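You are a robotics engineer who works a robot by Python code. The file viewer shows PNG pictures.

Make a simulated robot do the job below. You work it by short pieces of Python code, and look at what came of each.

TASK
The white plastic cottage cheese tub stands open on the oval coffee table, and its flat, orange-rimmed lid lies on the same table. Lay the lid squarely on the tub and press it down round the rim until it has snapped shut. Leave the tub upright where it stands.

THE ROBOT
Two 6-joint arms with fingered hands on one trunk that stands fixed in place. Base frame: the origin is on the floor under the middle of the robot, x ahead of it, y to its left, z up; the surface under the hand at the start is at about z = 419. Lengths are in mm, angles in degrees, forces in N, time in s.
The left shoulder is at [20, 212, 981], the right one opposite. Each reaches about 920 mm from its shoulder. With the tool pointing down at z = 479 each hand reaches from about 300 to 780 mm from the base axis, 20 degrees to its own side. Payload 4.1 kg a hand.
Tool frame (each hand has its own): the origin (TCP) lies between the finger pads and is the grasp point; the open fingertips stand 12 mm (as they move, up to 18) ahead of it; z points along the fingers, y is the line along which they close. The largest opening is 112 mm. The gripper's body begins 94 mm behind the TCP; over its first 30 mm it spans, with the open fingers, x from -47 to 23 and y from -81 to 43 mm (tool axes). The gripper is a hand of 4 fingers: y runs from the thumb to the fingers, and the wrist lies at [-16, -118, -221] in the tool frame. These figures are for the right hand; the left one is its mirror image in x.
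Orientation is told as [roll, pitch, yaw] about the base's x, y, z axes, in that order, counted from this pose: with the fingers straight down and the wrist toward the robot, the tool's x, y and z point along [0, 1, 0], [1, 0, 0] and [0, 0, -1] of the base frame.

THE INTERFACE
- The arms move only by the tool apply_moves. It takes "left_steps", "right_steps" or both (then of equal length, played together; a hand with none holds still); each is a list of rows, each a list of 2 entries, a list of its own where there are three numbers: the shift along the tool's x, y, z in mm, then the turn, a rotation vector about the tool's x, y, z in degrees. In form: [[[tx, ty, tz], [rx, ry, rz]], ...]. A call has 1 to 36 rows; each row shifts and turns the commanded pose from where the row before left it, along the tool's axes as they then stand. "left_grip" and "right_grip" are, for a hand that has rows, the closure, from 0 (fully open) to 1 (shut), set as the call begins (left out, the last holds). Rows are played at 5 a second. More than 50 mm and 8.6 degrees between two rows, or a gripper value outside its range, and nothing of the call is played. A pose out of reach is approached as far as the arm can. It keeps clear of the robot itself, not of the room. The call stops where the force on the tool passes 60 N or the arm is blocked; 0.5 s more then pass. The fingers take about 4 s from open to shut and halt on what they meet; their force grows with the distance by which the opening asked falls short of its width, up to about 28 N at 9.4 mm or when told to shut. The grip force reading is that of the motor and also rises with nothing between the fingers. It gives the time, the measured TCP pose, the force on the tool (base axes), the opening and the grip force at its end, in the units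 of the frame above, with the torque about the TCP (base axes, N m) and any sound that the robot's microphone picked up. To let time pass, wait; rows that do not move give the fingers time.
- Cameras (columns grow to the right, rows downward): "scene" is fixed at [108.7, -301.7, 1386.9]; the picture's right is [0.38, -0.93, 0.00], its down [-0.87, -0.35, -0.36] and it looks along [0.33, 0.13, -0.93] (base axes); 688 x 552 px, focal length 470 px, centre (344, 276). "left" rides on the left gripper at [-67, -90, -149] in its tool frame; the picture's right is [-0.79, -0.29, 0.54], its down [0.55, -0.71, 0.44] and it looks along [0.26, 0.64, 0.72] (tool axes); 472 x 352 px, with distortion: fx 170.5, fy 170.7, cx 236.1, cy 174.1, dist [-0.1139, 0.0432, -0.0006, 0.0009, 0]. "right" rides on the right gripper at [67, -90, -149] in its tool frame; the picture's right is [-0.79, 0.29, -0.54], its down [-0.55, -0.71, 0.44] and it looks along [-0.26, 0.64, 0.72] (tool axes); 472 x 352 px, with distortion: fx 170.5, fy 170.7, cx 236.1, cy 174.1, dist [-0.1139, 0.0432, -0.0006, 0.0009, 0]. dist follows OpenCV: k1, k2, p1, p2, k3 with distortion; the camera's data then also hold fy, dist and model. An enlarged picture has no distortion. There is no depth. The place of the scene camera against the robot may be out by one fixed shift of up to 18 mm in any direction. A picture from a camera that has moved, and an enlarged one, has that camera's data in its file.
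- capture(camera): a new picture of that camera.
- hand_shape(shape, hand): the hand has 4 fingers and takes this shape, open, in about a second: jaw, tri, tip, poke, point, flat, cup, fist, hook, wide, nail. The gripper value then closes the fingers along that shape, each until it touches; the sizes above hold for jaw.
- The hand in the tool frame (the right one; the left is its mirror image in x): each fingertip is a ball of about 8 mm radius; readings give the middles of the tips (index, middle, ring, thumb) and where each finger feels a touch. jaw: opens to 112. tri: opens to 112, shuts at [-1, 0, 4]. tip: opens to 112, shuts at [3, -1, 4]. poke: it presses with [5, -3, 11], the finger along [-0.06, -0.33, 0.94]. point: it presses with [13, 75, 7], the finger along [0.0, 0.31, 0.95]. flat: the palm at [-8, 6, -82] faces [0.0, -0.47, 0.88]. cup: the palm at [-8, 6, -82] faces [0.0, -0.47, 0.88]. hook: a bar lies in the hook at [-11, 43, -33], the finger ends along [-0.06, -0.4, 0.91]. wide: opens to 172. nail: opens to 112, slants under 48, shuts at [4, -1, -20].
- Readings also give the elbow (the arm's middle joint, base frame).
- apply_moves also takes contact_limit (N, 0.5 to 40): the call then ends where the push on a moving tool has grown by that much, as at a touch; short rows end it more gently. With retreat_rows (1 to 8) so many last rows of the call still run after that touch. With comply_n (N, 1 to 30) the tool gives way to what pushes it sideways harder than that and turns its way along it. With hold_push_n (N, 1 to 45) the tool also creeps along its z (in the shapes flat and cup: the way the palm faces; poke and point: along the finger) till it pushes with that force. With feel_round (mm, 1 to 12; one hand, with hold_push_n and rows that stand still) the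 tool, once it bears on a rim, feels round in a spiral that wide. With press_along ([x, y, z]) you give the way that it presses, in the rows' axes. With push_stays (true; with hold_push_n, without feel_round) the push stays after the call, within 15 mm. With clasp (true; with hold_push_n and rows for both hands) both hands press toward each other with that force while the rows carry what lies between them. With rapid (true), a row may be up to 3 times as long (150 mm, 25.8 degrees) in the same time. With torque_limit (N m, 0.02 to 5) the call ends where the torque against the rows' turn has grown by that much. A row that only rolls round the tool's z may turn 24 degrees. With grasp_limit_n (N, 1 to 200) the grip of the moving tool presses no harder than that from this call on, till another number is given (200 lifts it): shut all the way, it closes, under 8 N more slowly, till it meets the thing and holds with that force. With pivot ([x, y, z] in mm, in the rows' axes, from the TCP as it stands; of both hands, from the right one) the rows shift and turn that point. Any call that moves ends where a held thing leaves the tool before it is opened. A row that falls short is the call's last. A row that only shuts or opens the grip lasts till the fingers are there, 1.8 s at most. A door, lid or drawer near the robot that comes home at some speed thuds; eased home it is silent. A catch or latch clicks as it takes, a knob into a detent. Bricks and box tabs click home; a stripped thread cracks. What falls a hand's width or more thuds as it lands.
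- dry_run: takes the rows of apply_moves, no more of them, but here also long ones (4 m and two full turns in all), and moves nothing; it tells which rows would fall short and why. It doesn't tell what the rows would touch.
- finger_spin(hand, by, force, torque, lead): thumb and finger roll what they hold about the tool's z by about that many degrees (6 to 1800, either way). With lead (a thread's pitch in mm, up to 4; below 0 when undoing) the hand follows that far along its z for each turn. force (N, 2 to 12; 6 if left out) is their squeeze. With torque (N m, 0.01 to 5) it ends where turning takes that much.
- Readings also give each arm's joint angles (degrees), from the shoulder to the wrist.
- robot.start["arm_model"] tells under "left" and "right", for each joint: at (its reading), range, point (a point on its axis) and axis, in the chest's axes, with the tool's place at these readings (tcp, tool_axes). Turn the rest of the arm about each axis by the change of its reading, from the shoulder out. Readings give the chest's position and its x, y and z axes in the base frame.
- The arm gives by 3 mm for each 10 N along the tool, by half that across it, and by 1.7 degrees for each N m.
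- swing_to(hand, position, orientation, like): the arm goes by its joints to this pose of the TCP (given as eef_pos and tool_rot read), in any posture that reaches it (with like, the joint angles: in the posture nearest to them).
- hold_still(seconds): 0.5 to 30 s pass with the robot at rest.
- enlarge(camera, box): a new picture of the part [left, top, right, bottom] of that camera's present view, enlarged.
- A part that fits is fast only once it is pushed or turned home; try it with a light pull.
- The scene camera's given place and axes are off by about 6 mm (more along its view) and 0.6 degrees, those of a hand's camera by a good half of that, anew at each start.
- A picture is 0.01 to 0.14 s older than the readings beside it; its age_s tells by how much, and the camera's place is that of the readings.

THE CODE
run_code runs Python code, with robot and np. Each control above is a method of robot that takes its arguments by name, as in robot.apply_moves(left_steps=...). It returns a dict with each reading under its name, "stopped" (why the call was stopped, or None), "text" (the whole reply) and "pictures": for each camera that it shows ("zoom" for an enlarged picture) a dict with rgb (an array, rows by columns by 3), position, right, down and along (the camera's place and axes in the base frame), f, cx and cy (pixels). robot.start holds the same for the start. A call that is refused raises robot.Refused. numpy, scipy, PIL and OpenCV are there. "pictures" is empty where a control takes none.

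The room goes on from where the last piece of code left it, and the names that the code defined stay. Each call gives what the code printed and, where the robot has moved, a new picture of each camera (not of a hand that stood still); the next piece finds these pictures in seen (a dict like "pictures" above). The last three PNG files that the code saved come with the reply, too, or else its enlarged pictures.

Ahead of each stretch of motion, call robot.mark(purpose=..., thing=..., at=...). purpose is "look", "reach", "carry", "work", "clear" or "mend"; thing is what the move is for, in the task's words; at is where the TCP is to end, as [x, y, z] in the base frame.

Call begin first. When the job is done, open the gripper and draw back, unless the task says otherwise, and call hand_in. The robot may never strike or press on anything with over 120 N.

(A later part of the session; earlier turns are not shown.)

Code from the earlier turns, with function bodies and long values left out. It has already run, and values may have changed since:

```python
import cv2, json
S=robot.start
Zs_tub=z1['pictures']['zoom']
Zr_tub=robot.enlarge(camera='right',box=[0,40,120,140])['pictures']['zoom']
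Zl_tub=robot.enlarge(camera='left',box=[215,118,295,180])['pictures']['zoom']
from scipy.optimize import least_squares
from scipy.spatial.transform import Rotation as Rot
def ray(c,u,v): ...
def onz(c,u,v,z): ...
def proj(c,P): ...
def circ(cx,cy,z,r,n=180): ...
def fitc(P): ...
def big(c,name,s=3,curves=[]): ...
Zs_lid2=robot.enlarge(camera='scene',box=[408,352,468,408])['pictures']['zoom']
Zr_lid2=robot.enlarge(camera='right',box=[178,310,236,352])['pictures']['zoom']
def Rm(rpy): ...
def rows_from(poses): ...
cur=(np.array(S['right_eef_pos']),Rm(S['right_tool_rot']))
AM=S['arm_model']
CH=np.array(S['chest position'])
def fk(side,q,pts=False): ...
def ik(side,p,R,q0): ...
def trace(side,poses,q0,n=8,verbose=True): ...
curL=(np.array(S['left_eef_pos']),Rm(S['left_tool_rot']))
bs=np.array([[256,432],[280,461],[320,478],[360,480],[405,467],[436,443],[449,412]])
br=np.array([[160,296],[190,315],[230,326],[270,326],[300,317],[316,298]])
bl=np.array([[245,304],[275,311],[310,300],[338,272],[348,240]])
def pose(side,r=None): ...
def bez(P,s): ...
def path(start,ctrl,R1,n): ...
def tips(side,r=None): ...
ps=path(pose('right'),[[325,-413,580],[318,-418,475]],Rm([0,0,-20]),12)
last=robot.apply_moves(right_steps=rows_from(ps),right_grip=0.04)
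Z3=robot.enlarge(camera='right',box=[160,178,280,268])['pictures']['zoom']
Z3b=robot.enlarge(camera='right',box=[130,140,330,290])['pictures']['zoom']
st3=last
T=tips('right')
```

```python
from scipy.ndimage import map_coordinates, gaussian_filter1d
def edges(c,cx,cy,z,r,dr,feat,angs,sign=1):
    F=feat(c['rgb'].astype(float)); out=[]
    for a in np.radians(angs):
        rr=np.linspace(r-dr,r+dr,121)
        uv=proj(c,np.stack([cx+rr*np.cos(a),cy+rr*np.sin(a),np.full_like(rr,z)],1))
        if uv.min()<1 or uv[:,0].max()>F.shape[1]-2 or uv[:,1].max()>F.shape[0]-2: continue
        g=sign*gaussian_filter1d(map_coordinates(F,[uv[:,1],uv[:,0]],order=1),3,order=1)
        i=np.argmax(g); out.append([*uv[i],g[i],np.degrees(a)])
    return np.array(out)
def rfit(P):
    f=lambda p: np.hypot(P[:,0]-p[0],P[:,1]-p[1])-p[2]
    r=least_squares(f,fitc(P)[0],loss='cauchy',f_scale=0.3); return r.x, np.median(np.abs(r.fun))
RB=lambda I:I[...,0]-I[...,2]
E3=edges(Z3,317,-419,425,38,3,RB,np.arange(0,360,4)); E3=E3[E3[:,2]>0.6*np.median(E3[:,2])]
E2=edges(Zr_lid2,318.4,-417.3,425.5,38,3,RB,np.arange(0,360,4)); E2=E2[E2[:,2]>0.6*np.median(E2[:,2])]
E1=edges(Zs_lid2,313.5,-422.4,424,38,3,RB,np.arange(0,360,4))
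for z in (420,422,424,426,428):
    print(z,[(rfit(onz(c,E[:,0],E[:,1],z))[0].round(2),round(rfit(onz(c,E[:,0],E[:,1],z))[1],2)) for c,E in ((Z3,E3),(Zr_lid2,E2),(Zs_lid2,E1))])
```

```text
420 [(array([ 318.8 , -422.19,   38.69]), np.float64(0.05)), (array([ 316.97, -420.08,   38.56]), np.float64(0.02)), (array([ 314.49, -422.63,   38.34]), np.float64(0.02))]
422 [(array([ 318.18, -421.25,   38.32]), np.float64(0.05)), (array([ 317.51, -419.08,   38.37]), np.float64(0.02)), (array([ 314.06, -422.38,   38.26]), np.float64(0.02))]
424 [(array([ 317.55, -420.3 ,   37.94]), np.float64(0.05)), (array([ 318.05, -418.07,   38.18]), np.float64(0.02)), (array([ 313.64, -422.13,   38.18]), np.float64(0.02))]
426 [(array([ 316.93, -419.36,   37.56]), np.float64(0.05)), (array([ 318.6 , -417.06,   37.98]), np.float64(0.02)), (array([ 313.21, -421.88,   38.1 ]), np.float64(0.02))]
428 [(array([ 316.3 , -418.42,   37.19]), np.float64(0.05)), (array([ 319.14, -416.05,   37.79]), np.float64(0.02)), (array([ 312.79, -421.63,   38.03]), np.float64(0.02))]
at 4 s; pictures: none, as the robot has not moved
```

```python
def show(r,side='right'):
    print('stopped:',r['stopped'])
    other='left' if side=='right' else 'right'
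    print('\n'.join(l for l in r['text'].split('\n') if not l.startswith(other+'_') and not l.startswith('chest')))
p,R=pose('right')
Rg=Rm([0,-0.4,-20])
ps=[(p,R),([317,-418.5,460],Rm([0,0,-20])),([317.5,-419.5,445],Rg),([317.5,-419.5,437],Rg)]+[([317.5,-419.5,z],Rg) for z in (434.5,432.5,431,429.5,428,426.5,425)]
last=robot.apply_moves(right_steps=rows_from(ps),contact_limit=3)
show(last); print(tips('right'))
Z4=robot.enlarge(camera='right',box=[150,140,330,290])['pictures']['zoom']
big(Z4,'a.png',3)
```

```text
stopped: stopped in row 10 (right hand): the force on the tool changed by as much as was asked; the commanded pose now lies on the row's line, as far along as the tool got
t: 7.2
right_eef_pos: [319.8, -419.5, 431.9]
right_tool_rot: [0.1, -0.6, -20.3]
right_force: [0.3, -0.1, 1.1]
right_moment: [-0.04, -0.03, 0.01]
right_opening: 107.9
right_finger_force: 0.0
right_shape: tri
right_fingertips: [[12.2, 60.6, 3.8], [-11.4, 61.5, 4.5], [-27.0, -20.9, -44.6], [-0.1, -62.4, 1.6]]
right_touch: [-, [-12.2, 65.2, 12.7], -, [0.2, -61.6, 10.6]]
right_joint angles: [46.9, 79.3, 0.0, 117.9, -6.2, -64.9, -28.1]
right_elbow: [274.5, -480.0, 918.2]
right joints allow a turn about the tool's z of: [200.0, -80.0]
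stopped in row 10 (right hand): the force on the tool changed by as much as was asked; the commanded pose now lies on the row's line, as far along as the tool got
[[ 380.90497457 -429.08842798  428.7560961 ]
 [ 373.56906277 -451.53634501  428.02437266]
 [ 290.36737205 -437.48355002  476.23150506]
 [ 261.2609306  -397.94938551  429.64647631]]
at 7 s; pictures: scene, right, a.png
```

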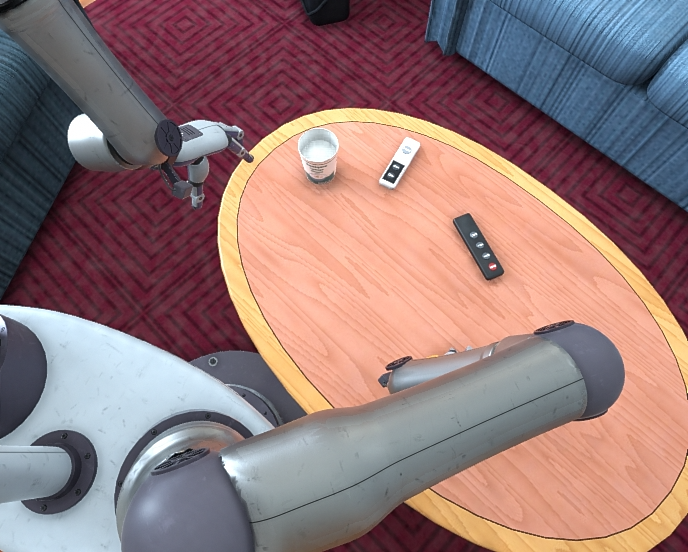

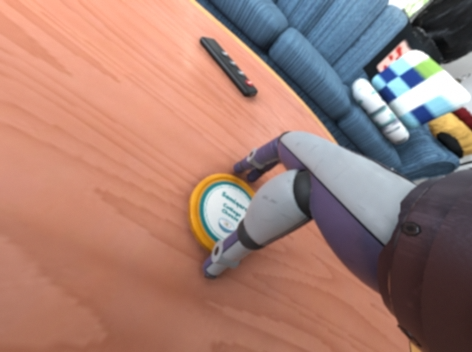

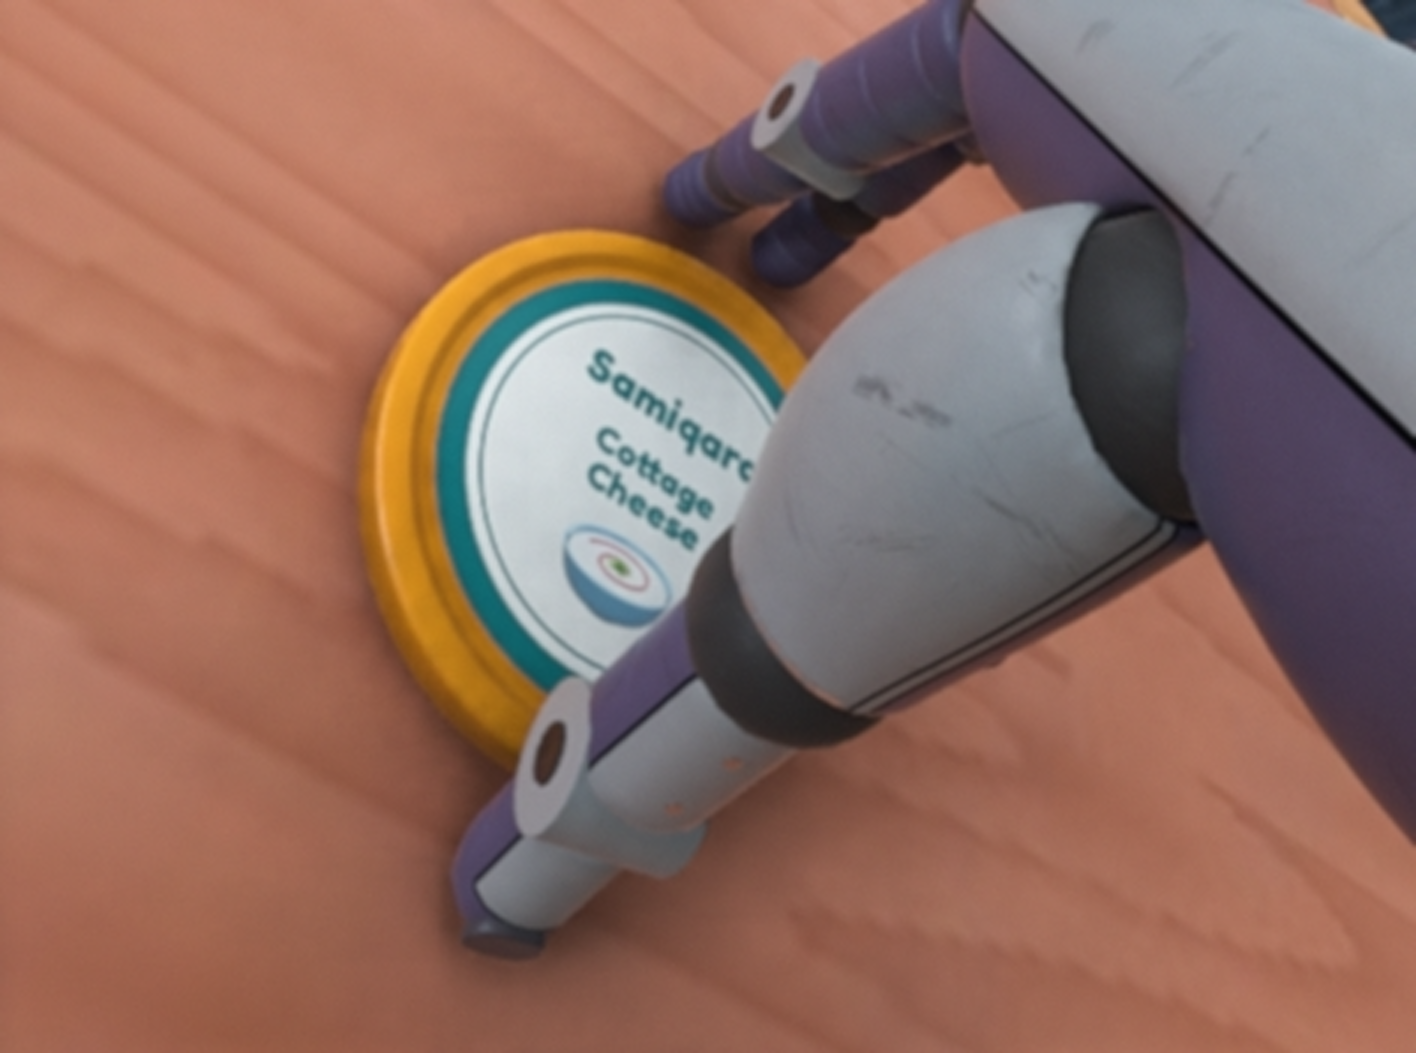

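```python
st4=last
Z=[[0,0,0],[0,0,0]]
last=robot.apply_moves(right_steps=[[[0,-1.5,0],[0,0,0]]]+[Z]*5,right_grip=1.0,grasp_limit_n=7)
show(last); print(tips('right'))
Z5=robot.enlarge(camera='right',box=[150,140,330,290])['pictures']['zoom']; st5=last
big(Z5,'a.png',3)
```

```text
stopped: None
t: 8.8
right_eef_pos: [317.0, -418.0, 431.4]
right_tool_rot: [0.1, -0.6, -20.3]
right_force: [-1.2, 1.2, 3.3]
right_mean force: [0.3, -0.09, 1.48]
right_moment: [-0.01, -0.03, -0.03]
right_opening: 94.3
right_finger_force: 6.8
right_shape: tri
right_fingertips: [[11.0, 51.3, 5.0], [-11.7, 49.1, 3.6], [-26.7, -22.5, -47.6], [0.3, -58.7, 4.2]]
right_touch: [[10.3, 45.3, 4.6], [-9.6, 46.2, 6.9], -, [0.7, -52.8, 3.8]]
right_joint angles: [47.1, 79.4, 0.0, 118.3, -6.3, -65.3, -28.2]
right_elbow: [274.5, -480.0, 918.2]
right joints allow a turn about the tool's z of: [200.0, -80.0]
[[ 368.9792964  -425.48997127  426.95668185]
 [ 359.02641807 -446.01415047  428.29394825]
 [ 286.13962681 -435.14112694  478.71510471]
 [ 262.09680645 -397.36300937  426.58606653]]
at 9 s; pictures: scene, right, a.png
```

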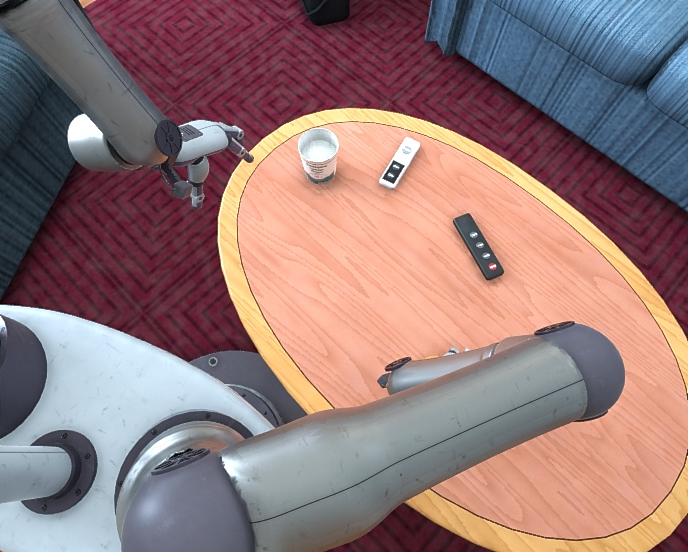

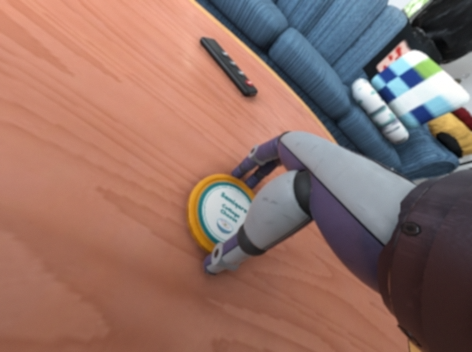

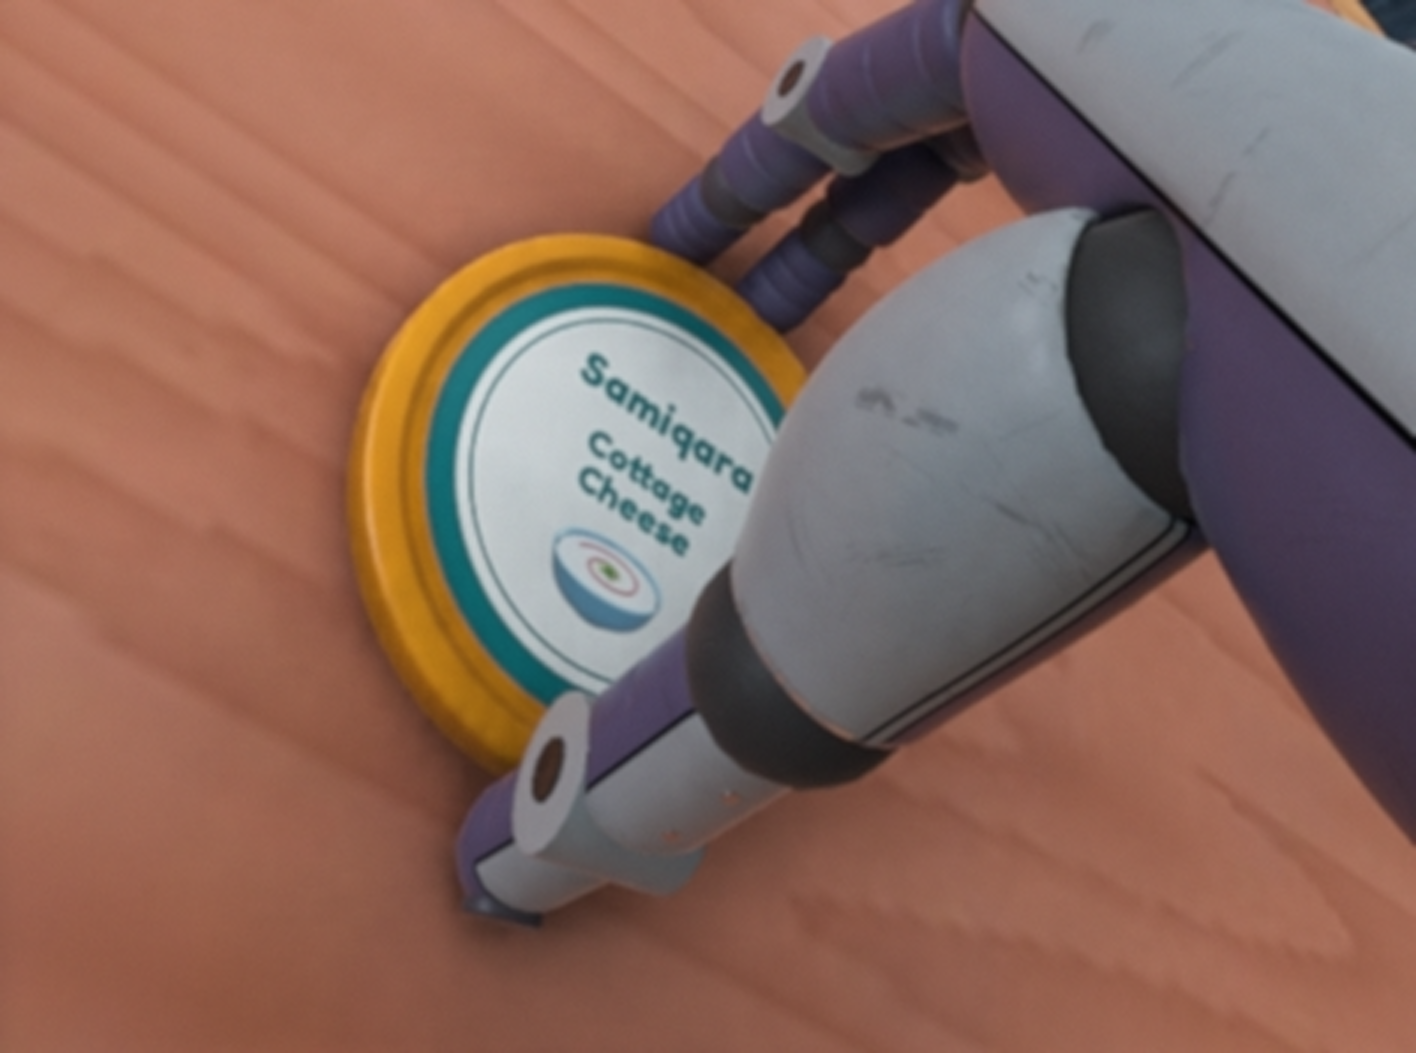

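```python
robot.mark(purpose='carry',thing='orange-rimmed lid',at=[692,0,529])
p,R=pose('right')
last=robot.apply_moves(right_steps=rows_from([(p+[0,0,d],R) for d in (0,3,9,17,27)]))
show(last)
ok=last['stopped'] is None and 90<last['right_opening']<97 and last['right_finger_force']>5
if ok:
    p,R=pose('right')
    ps=path((p,R),[p+[20,10,130],[680,-260,570],[690,-65,565]],Rm([0,-0.5,-2]),20)
    print(robot.dry_run(right_steps=rows_from(ps))['text'])
    last=robot.apply_moves(right_steps=rows_from(ps)); cmd=ps[-1]
    show(last)
Z6=robot.enlarge(camera='right',box=[110,120,310,280])['pictures']['zoom']; st6=last
big(Z6,'a.png',3)
```

```text
stopped: None
t: 10.1
right_eef_pos: [315.9, -418.9, 458.0]
right_tool_rot: [0.1, -0.6, -20.3]
right_force: [0.7, 0.4, 0.2]
right_moment: [0.0, -0.03, 0.05]
right_opening: 92.1
right_finger_force: 6.9
right_shape: tri
right_fingertips: [[11.4, 49.6, 4.9], [-11.7, 49.1, 3.6], [-27.4, -24.3, -62.7], [-0.1, -58.6, 2.6]]
right_touch: [[9.9, 43.5, 4.4], [-10.4, 43.1, 3.7], -, [1.0, -52.2, 1.6]]
right_joint angles: [45.9, 75.6, 0.0, 122.8, -5.3, -66.1, -27.9]
right_elbow: [279.3, -480.3, 943.3]
right joints allow a turn about the tool's z of: [200.0, -80.0]
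every row is in reach
right fingertips at the last pose, as now bent (base frame): [[741.0, -55.0, 559.0], [739.0, -77.0, 560.0], [665.0, -90.0, 626.0], [632.0, -62.0, 560.0]]
stopped: None
t: 14.6
right_eef_pos: [691.0, -63.6, 563.4]
right_tool_rot: [0.0, -0.4, -2.1]
right_force: [0.4, 0.1, 0.4]
right_moment: [-0.03, 0.0, 0.02]
right_opening: 93.4
right_finger_force: 6.7
right_shape: tri
right_fingertips: [[11.4, 49.6, 4.9], [-11.7, 49.1, 3.6], [-27.4, -24.3, -62.7], [0.5, -59.0, 3.9]]
right_touch: [[9.8, 44.2, 4.3], [-9.2, 42.9, 4.0], -, [0.7, -52.0, 2.0]]
right_joint angles: [-4.5, 86.6, 0.0, 49.1, 105.9, -20.7, -114.2]
right_elbow: [394.1, -179.6, 978.7]
right joints allow a turn about the tool's z of: [40.0, -10.0]
at 15 s; pictures: scene, right, a.png
```

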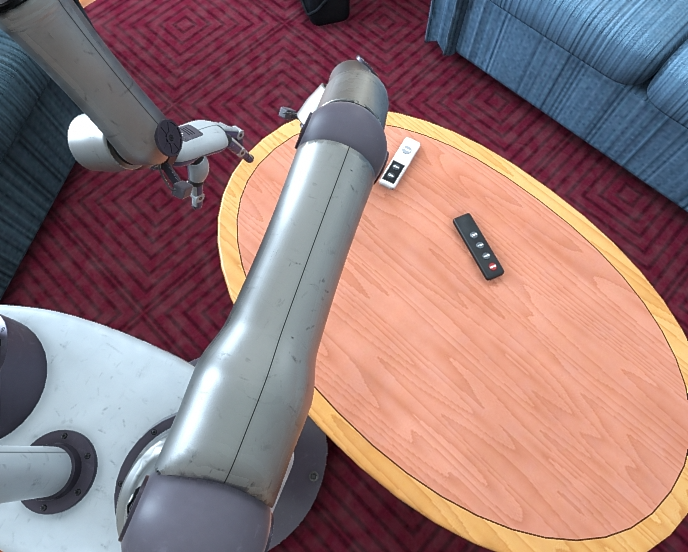

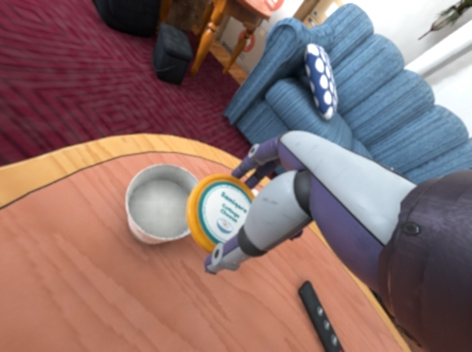

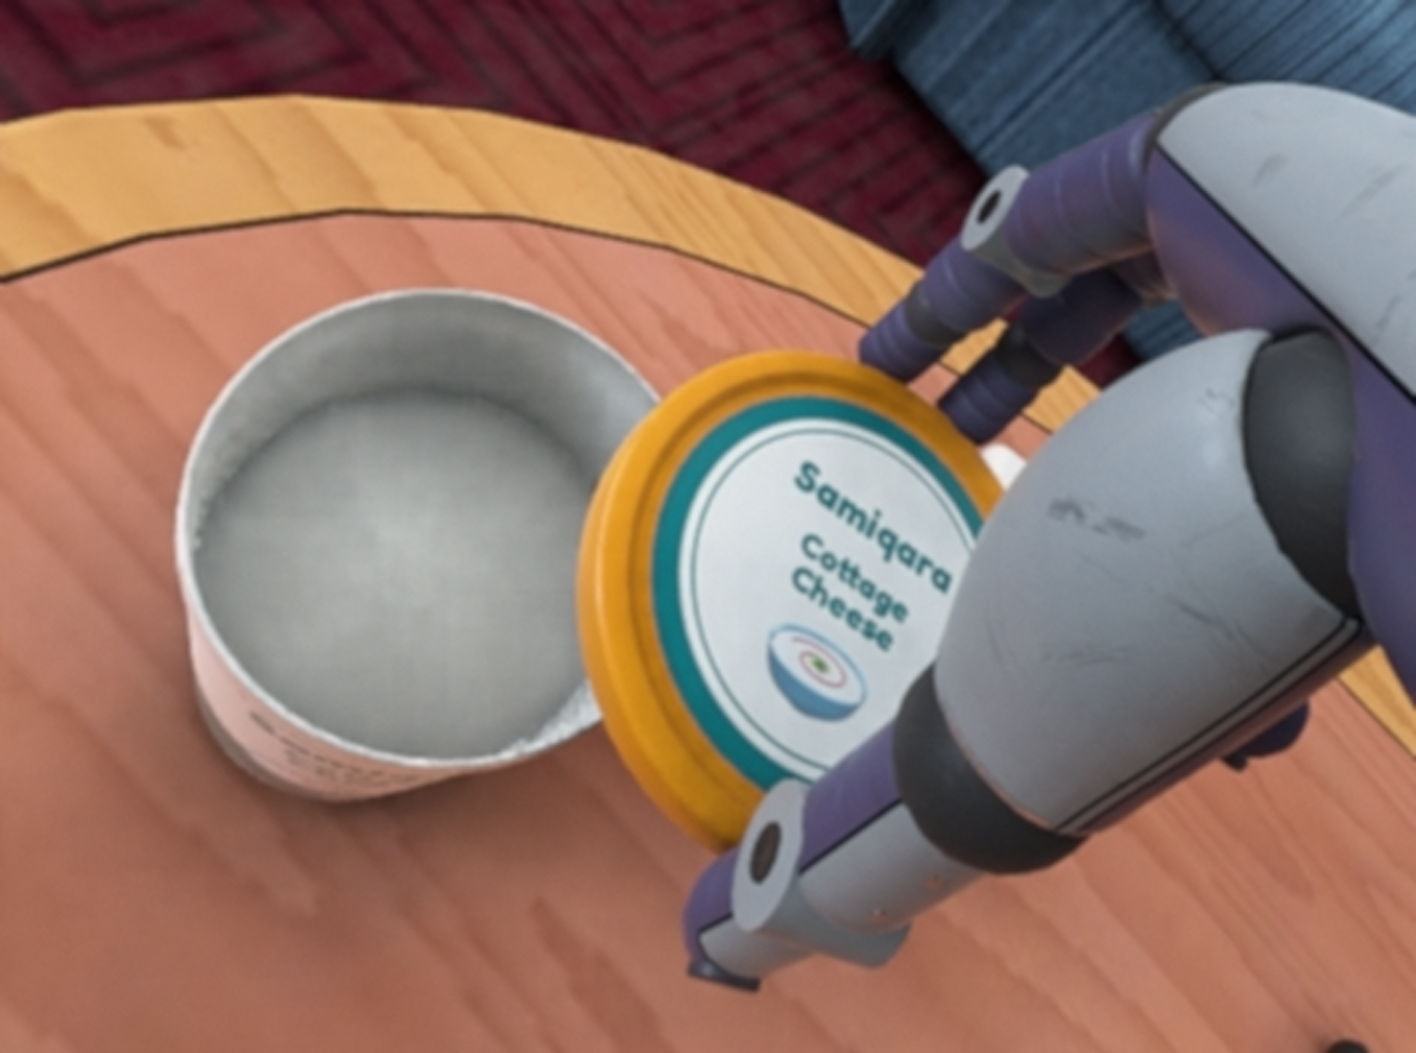

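```python
Z6t=robot.enlarge(camera='right',box=[110,158,226,245])['pictures']['zoom']
Z6l=robot.enlarge(camera='right',box=[165,168,281,255])['pictures']['zoom']
L6=robot.enlarge(camera='left',box=[220,90,320,165])['pictures']['zoom']
big(Z6t,'a.png',3,[circ(689,0,521,46,60)]); big(L6,'b.png',3,[circ(689,0,521,46,60)])
def fit3d(c,E,r,x0):
    d=ray(c,E[:,0],E[:,1]); o=c['position']
    def f(x):
        n=np.array([x[3],x[4],1.]); n/=np.linalg.norm(n)
        t=((x[:3]-o)@n)/(d@n); P=o+t[:,None]*d
        return np.linalg.norm(P-x[:3],axis=1)-r
    s=least_squares(f,list(x0)+[0,0],loss='cauchy',f_scale=0.2); return s.x
for c,st in ((Z4,st4),(Z5,st5),(Z6,st6),(Z6l,st6)):
    p,R=pose('right',st); g=p+R@[0,-3,6]
    E=edges(c,*g,38,4,RB,np.arange(-60,150,3)+st['right_tool_rot'][2]+20); E=E[E[:,2]>0.75*np.median(E[:,2])]
    for dz in (4,6,8):
        x,e=rfit(onz(c,E[:,0],E[:,1],p[2]-dz)); print(dz,x.round(2),round(e,3),(R.T@(np.r_[x[:2],p[2]-dz]-p)).round(2))
    print()
```

```text
4 [ 316.83 -417.48   36.75] 0.034 [ 0.86 -3.53  3.96]
6 [ 317.62 -418.69   37.24] 0.034 [-0.01 -2.38  5.98]
8 [ 318.42 -419.91   37.72] 0.034 [-0.88 -1.24  7.99]

4 [ 312.64 -415.14   36.74] 0.037 [ 1.16 -5.13  3.95]
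6 [ 313.42 -416.33   37.22] 0.038 [ 0.31 -4.    5.96]
8 [ 314.2  -417.53   37.71] 0.038 [-0.54 -2.88  7.97]

4 [686.94 -62.1   37.48] 0.059 [ 1.35 -4.14  3.97]
6 [688.06 -63.01  37.97] 0.06 [ 0.48 -3.    5.98]
8 [689.18 -63.91  38.46] 0.06 [-0.38 -1.87  7.99]

4 [686.86 -62.17  37.5 ] 0.068 [ 1.28 -4.21  3.97]
6 [687.98 -63.08  37.99] 0.069 [ 0.41 -3.08  5.98]
8 [689.1  -63.98  38.48] 0.07 [-0.45 -1.94  7.99]
at 15 s; pictures: a.png, b.png
```

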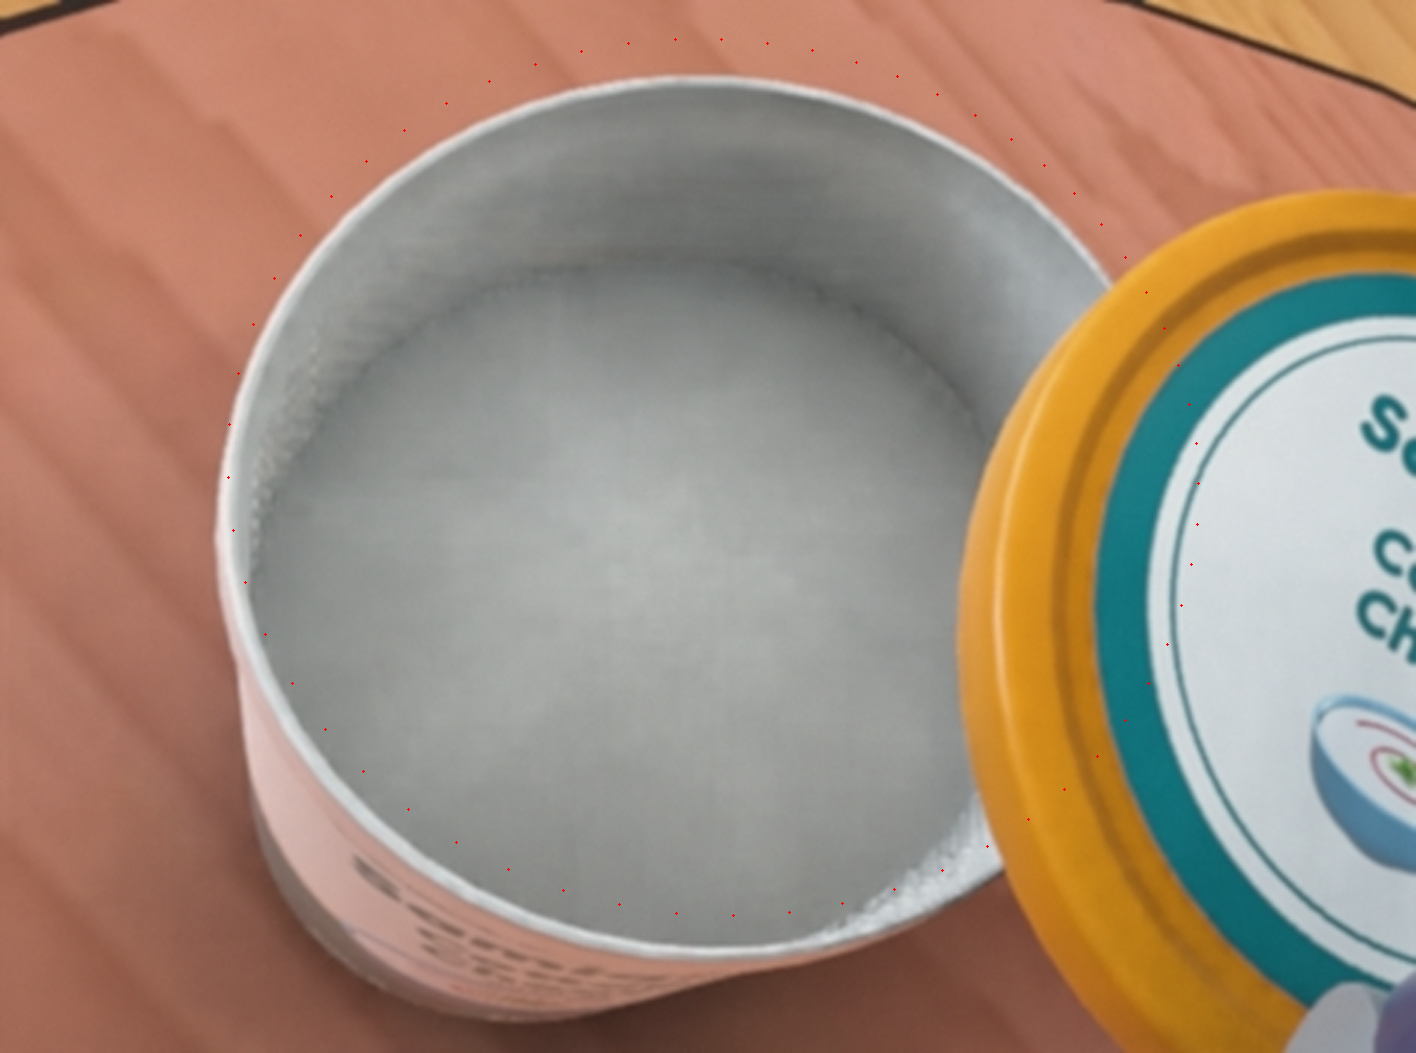

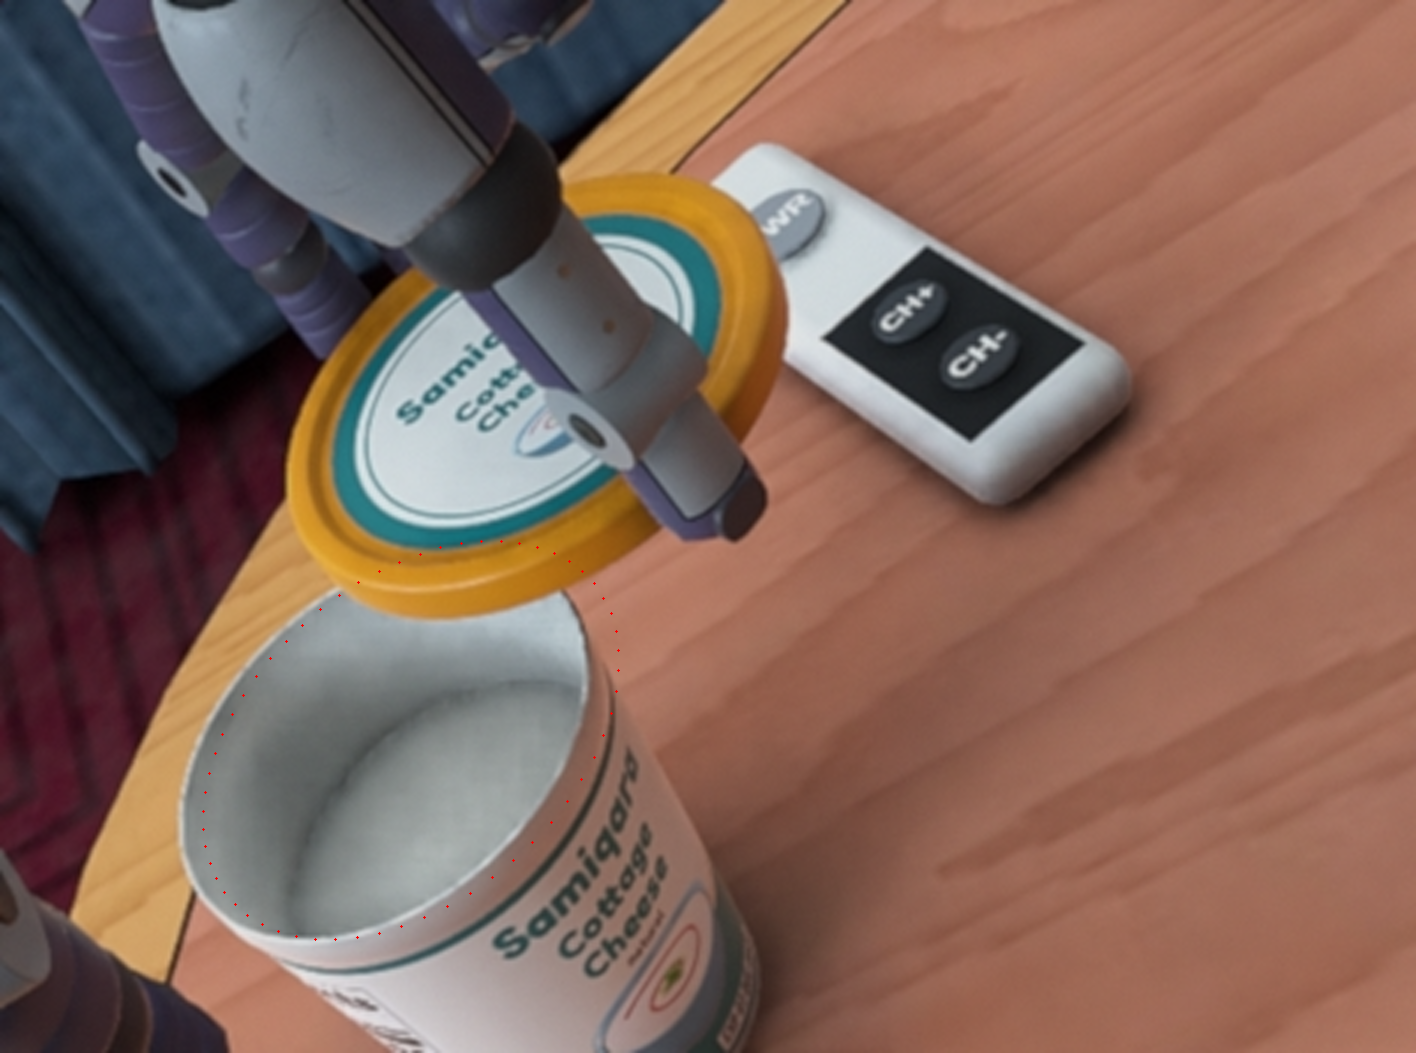

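```python
def teal_edges(c):
    I=c['rgb'].astype(float); I=cv2.resize(I,None,fx=3,fy=3,interpolation=cv2.INTER_CUBIC)
    teal=((I[...,1]-I[...,0])>35)&(np.abs(I[...,1]-I[...,2])<30)
    orange=((I[...,0]-I[...,2])>110)
    white=(I.min(2)>165)
    Rr=cv2.GaussianBlur(I[...,0],(0,0),1.5)
    gx=cv2.Sobel(Rr,cv2.CV_64F,1,0); gy=cv2.Sobel(Rr,cv2.CV_64F,0,1)
    e=cv2.Canny(gx.astype(np.int16),gy.astype(np.int16),40,80,L2gradient=True)>0
    v,u=np.nonzero(e); g=np.stack([gx[v,u],gy[v,u]],1); g/=np.linalg.norm(g,axis=1)[:,None]
    def at(M,s): return map_coordinates(M.astype(float),[v+s*g[:,1],u+s*g[:,0]],order=0)>0.5
    uv=(np.stack([u,v],1)+.5)/3-.5
    return uv[at(teal,-7)&at(orange,8)],uv[at(teal,-7)&at(teal,-11)&at(white,6)]
TE={}
for n,c,st in (('Z3',Z3,st3),('Z4',Z4,st4),('Z5',Z5,st5),('Z6l',Z6l,st6),('L6',L6,st6)):
    o,i=teal_edges(c); TE[n]=(o,i)
    p,R=pose('right',st); g=p+R@[0,-3,6]
    if n=='Z3': g=np.array([317,-419,424.])
    for E,r in ((o,38.1),(i,38.1*0.868)):
        x=fit3d(c,E,r,g); print(n,len(E),x[:3].round(2),np.degrees(x[3:]).round(2))
B=lambda I:I[...,2]
Et=edges(Z6t,685,-1,521,46,2.5,B,np.r_[np.arange(-50,100,3),np.arange(200,222,3)],sign=-1)
En=edges(Z6t,685,-1,521,46,2.5,RB,np.arange(130,200,3),sign=1)
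Et=np.r_[Et,En]
El=np.array([[338,591],[290,624],[240,676],[203,735],[181,800],[187,865],[225,915],[290,940],[360,938],[430,910],[500,853],[555,778],[585,700],[587,640],[568,595]])/3
for z in (518,521,524,527):
    print(z,rfit(onz(Z6t,Et[:,0],Et[:,1],z)),rfit(onz(L6,El[:,0]-.33,El[:,1]-.33,z)))
x=fit3d(Z6t,Et,45.7,[685,-1,521]); print(x[:3],np.degrees(x[3:]))
x=fit3d(L6,El,45.7,[685,-1,521]); print(x[:3],np.degrees(x[3:]))
```

```text
Z3 1713 [ 317.7  -420.71  423.37] [ 0.28 -0.5 ]
Z3 3588 [ 317.45 -420.25  424.36] [ 0.09 -0.37]
Z4 890 [ 318.79 -420.79  422.61] [ 0.51 -0.59]
Z4 1645 [ 318.61 -420.22  423.39] [-0.09 -0.26]
Z5 917 [ 314.59 -418.46  422.01] [ 0.52 -0.53]
Z5 1324 [ 314.21 -417.73  423.22] [ 0.12 -0.27]
Z6l 1681 [688.35 -63.31 556.05] [ 0.45 -1.73]
Z6l 5308 [688.25 -63.12 556.31] [ 0.09 -1.75]
L6 904 [688.89 -56.94 560.44] [-0.06 -1.76]
L6 857 [705.27 -63.95 544.54] [3.32 2.26]
518 (array([686.22339578,  -1.46738499,  46.16969791]), np.float64(0.07074809695425444)) (array([696.09060145,   3.93806494,  46.26945711]), np.float64(0.2727664990151908))
521 (array([684.91571148,  -1.33535806,  45.45680196]), np.float64(0.07047169843357182)) (array([692.68629082,   4.30654174,  45.80904867]), np.float64(0.2687706482248231))
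524 (array([683.60801893,  -1.20335379,  44.74391858]), np.float64(0.07018375596580384)) (array([689.28198619,   4.67500616,  45.34864459]), np.float64(0.26476945098387716))
527 (array([682.30031791,  -1.07137326,  44.03104829]), np.float64(0.06988371532399995)) (array([685.87768717,   5.04345854,  44.88824555]), np.float64(0.2607637700965313))
[685.71991599  -1.24574457 518.82020907] [-0.8875983  -0.02140354]
[689.74168556   4.78912177 523.28113465] [0.34904902 0.15435194]
at 15 s; pictures: none, as the robot has not moved
```

```python
p,R=pose('right')
tgt=p+[-4.4,61.9,-18]
ps=path(cmd,[tgt+[0,-12,20],tgt],Rm([-1.4,-0.5,-2]),7)
last=robot.apply_moves(right_steps=rows_from(ps)); cmd=ps[-1]
show(last); print(tgt); st7=last
Z7=robot.enlarge(camera='right',box=[160,168,280,262])['pictures']['zoom']
L7=robot.enlarge(camera='left',box=[215,112,290,168])['pictures']['zoom']
big(Z7,'a.png',3); big(L7,'b.png',3)
```

```text
stopped: None
t: 16.2
right_eef_pos: [687.2, -1.8, 544.3]
right_tool_rot: [-1.5, -0.6, -1.7]
right_force: [0.7, -0.9, 0.2]
right_moment: [-0.05, -0.02, -0.04]
right_opening: 93.4
right_finger_force: 6.5
right_shape: tri
right_fingertips: [[11.4, 49.6, 4.9], [-11.7, 49.1, 3.6], [-27.4, -24.3, -62.7], [0.5, -59.0, 3.9]]
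right_touch: [[9.3, 44.1, 4.3], [-10.9, 43.5, 3.8], -, [1.2, -51.4, 2.2]]
right_joint angles: [-9.7, 94.6, 0.0, 38.4, 111.5, -26.0, -117.8]
right_elbow: [383.5, -129.5, 940.4]
right joints allow a turn about the tool's z of: [30.0, -10.0]
[686.6  -1.7 545.4]
at 16 s; pictures: scene, right, a.png, b.png
```

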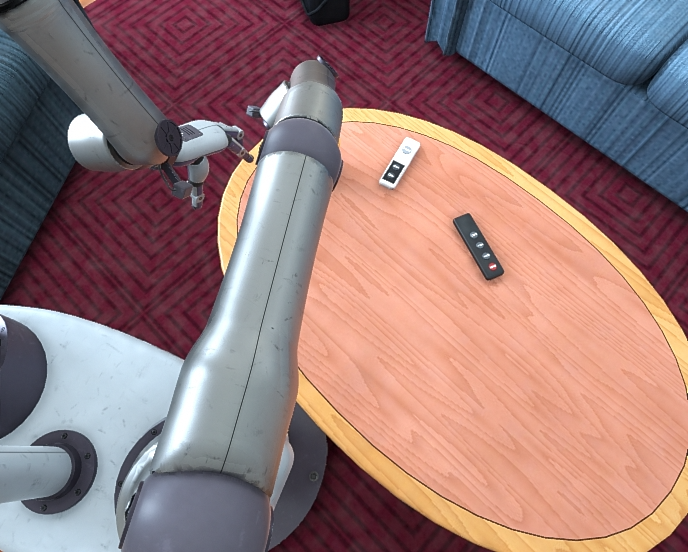

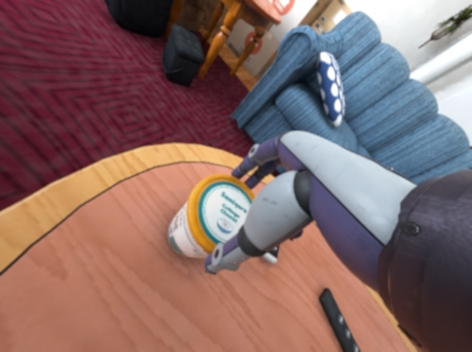

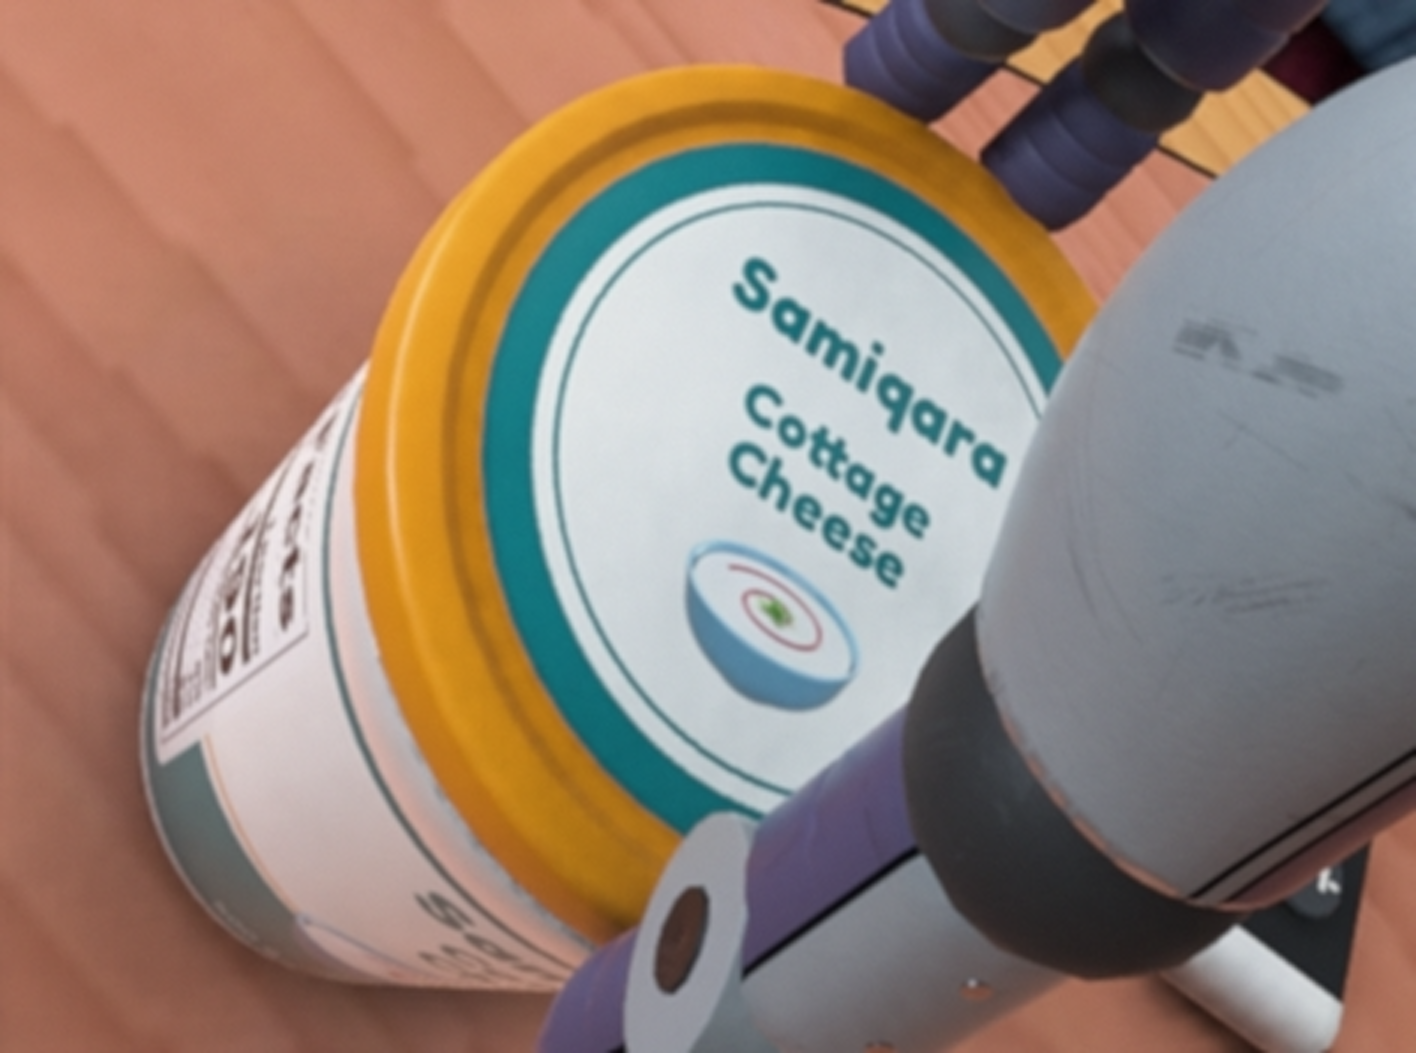

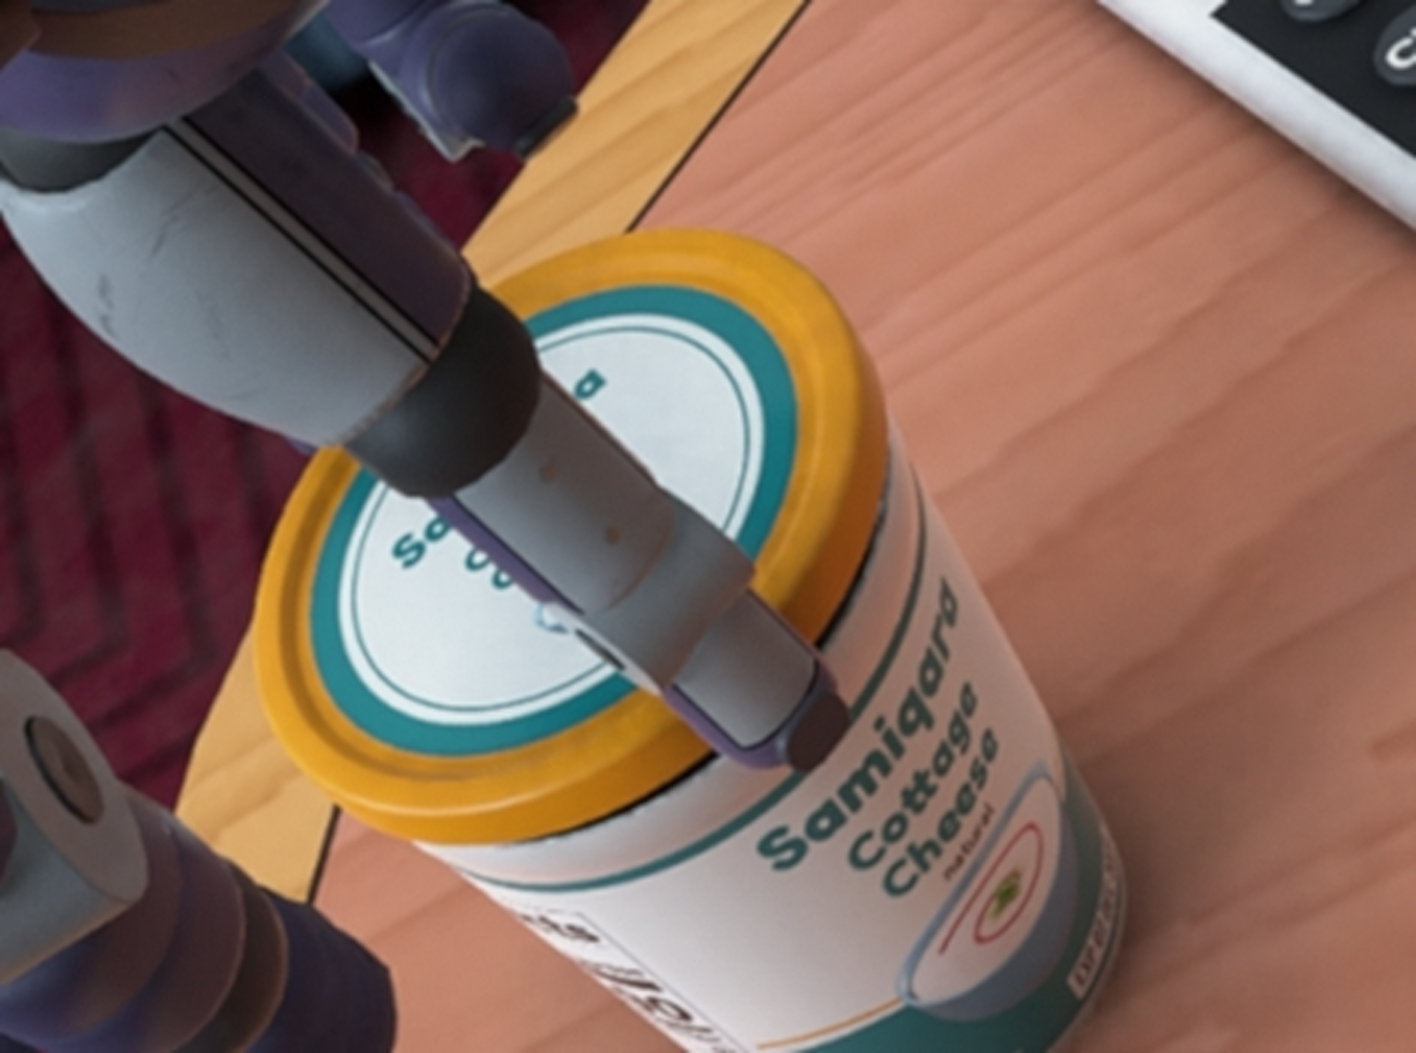

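```python
p,R=pose('right'); g=p+R@[0,-3,6]
for n,c in (('Z7',Z7),('L7',L7)):
    o,i=teal_edges(c); TE[n]=(o,i)
    x=fit3d(c,o,38.1,g); print(n,len(o),x[:3].round(2),np.degrees(x[3:]).round(2))
    for z in (537,539,541): print('  ',z,rfit(onz(c,o[:,0],o[:,1],z)))
Ea=edges(Zl_tub,689.3,4.7,524,45.3,3,B,np.arange(-85,85,3),sign=-1)
Eb=edges(Zl_tub,689.3,4.7,524,45.3,3,B,np.arange(170,250,3),sign=-1)
EL=np.r_[Ea,Eb]
for z in (522,524,526,528): print('tubL',z,rfit(onz(Zl_tub,EL[:,0],EL[:,1],z)),rfit(onz(Zl_tub,Ea[:,0],Ea[:,1],z)))
Es=edges(Zs_tub,678,-9,523,45,3,B,np.arange(-60,118,3),sign=-1)
Er=edges(Zr_tub,687,-1.6,523,45.5,3,B,np.arange(-45,125,3),sign=-1)
for z in (520,522,524,526): print('tubS/R0',z,rfit(onz(Zs_tub,Es[:,0],Es[:,1],z)),rfit(onz(Zr_tub,Er[:,0],Er[:,1],z)))
big(Z7,'a.png',3,[circ(684.3,-1.3,522.5,45.1,120)])
```

```text
Z7 1545 [686.15  -1.73 535.37] [ 0.41 -0.2 ]
   537 (array([685.23913882,  -0.76644561,  37.48373348]), np.float64(0.04370581983049249))
   539 (array([684.10248268,   0.18338571,  36.99310476]), np.float64(0.04313923271654119))
   541 (array([682.96582716,   1.13321672,  36.50247618]), np.float64(0.042572449025989556))
L7 1198 [684.4    5.39 541.89] [-0.15 -0.09]
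   537 (array([690.22686851,   4.77004793,  38.81118174]), np.float64(0.05588626242963102))
   539 (array([687.84532532,   5.02661178,  38.53711214]), np.float64(0.05551530372606095))
   541 (array([685.46378204,   5.28317569,  38.26304223]), np.float64(0.055143991407629045))
tubL 522 (array([692.27431231,   4.45975747,  46.09749887]), np.float64(0.1551887239349128)) (array([692.81721953,   4.41397692,  45.70337902]), np.float64(0.08312302212887346))
tubL 524 (array([689.99951142,   4.70508297,  45.78804758]), np.float64(0.1544714857719356)) (array([690.53864334,   4.66016657,  45.39688106]), np.float64(0.08257761416863474))
tubL 526 (array([687.72471068,   4.95041959,  45.47860233]), np.float64(0.15374704358189462)) (array([688.2600687 ,   4.90635464,  45.09038251]), np.float64(0.08208153222071246))
tubL 528 (array([685.44991008,   5.19576713,  45.16916306]), np.float64(0.1530154849943557)) (array([685.98149562,   5.15254111,  44.78388338]), np.float64(0.08159528081446865))
tubS/R0 520 (array([680.19448726,  -7.28595455,  44.68110423]), np.float64(0.03700421294097467)) (array([689.35577052,   1.21055265,  45.48648357]), np.float64(0.08078928837191768))
tubS/R0 522 (array([678.87603806,  -7.96516268,  44.57801155]), np.float64(0.036946730764992)) (array([687.59070811,  -0.26020479,  45.1824977 ]), np.float64(0.08033776449649821))
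tubS/R0 524 (array([677.55758891,  -8.64437075,  44.47491884]), np.float64(0.036889301795451246)) (array([685.82564469,  -1.73096302,  44.87851209]), np.float64(0.07988523199012576))
tubS/R0 526 (array([676.23913981,  -9.32357875,  44.37182611]), np.float64(0.036831925366698215)) (array([684.0605803 ,  -3.20172199,  44.5745267 ]), np.float64(0.07943172138908494))
at 16 s; pictures: a.png
```

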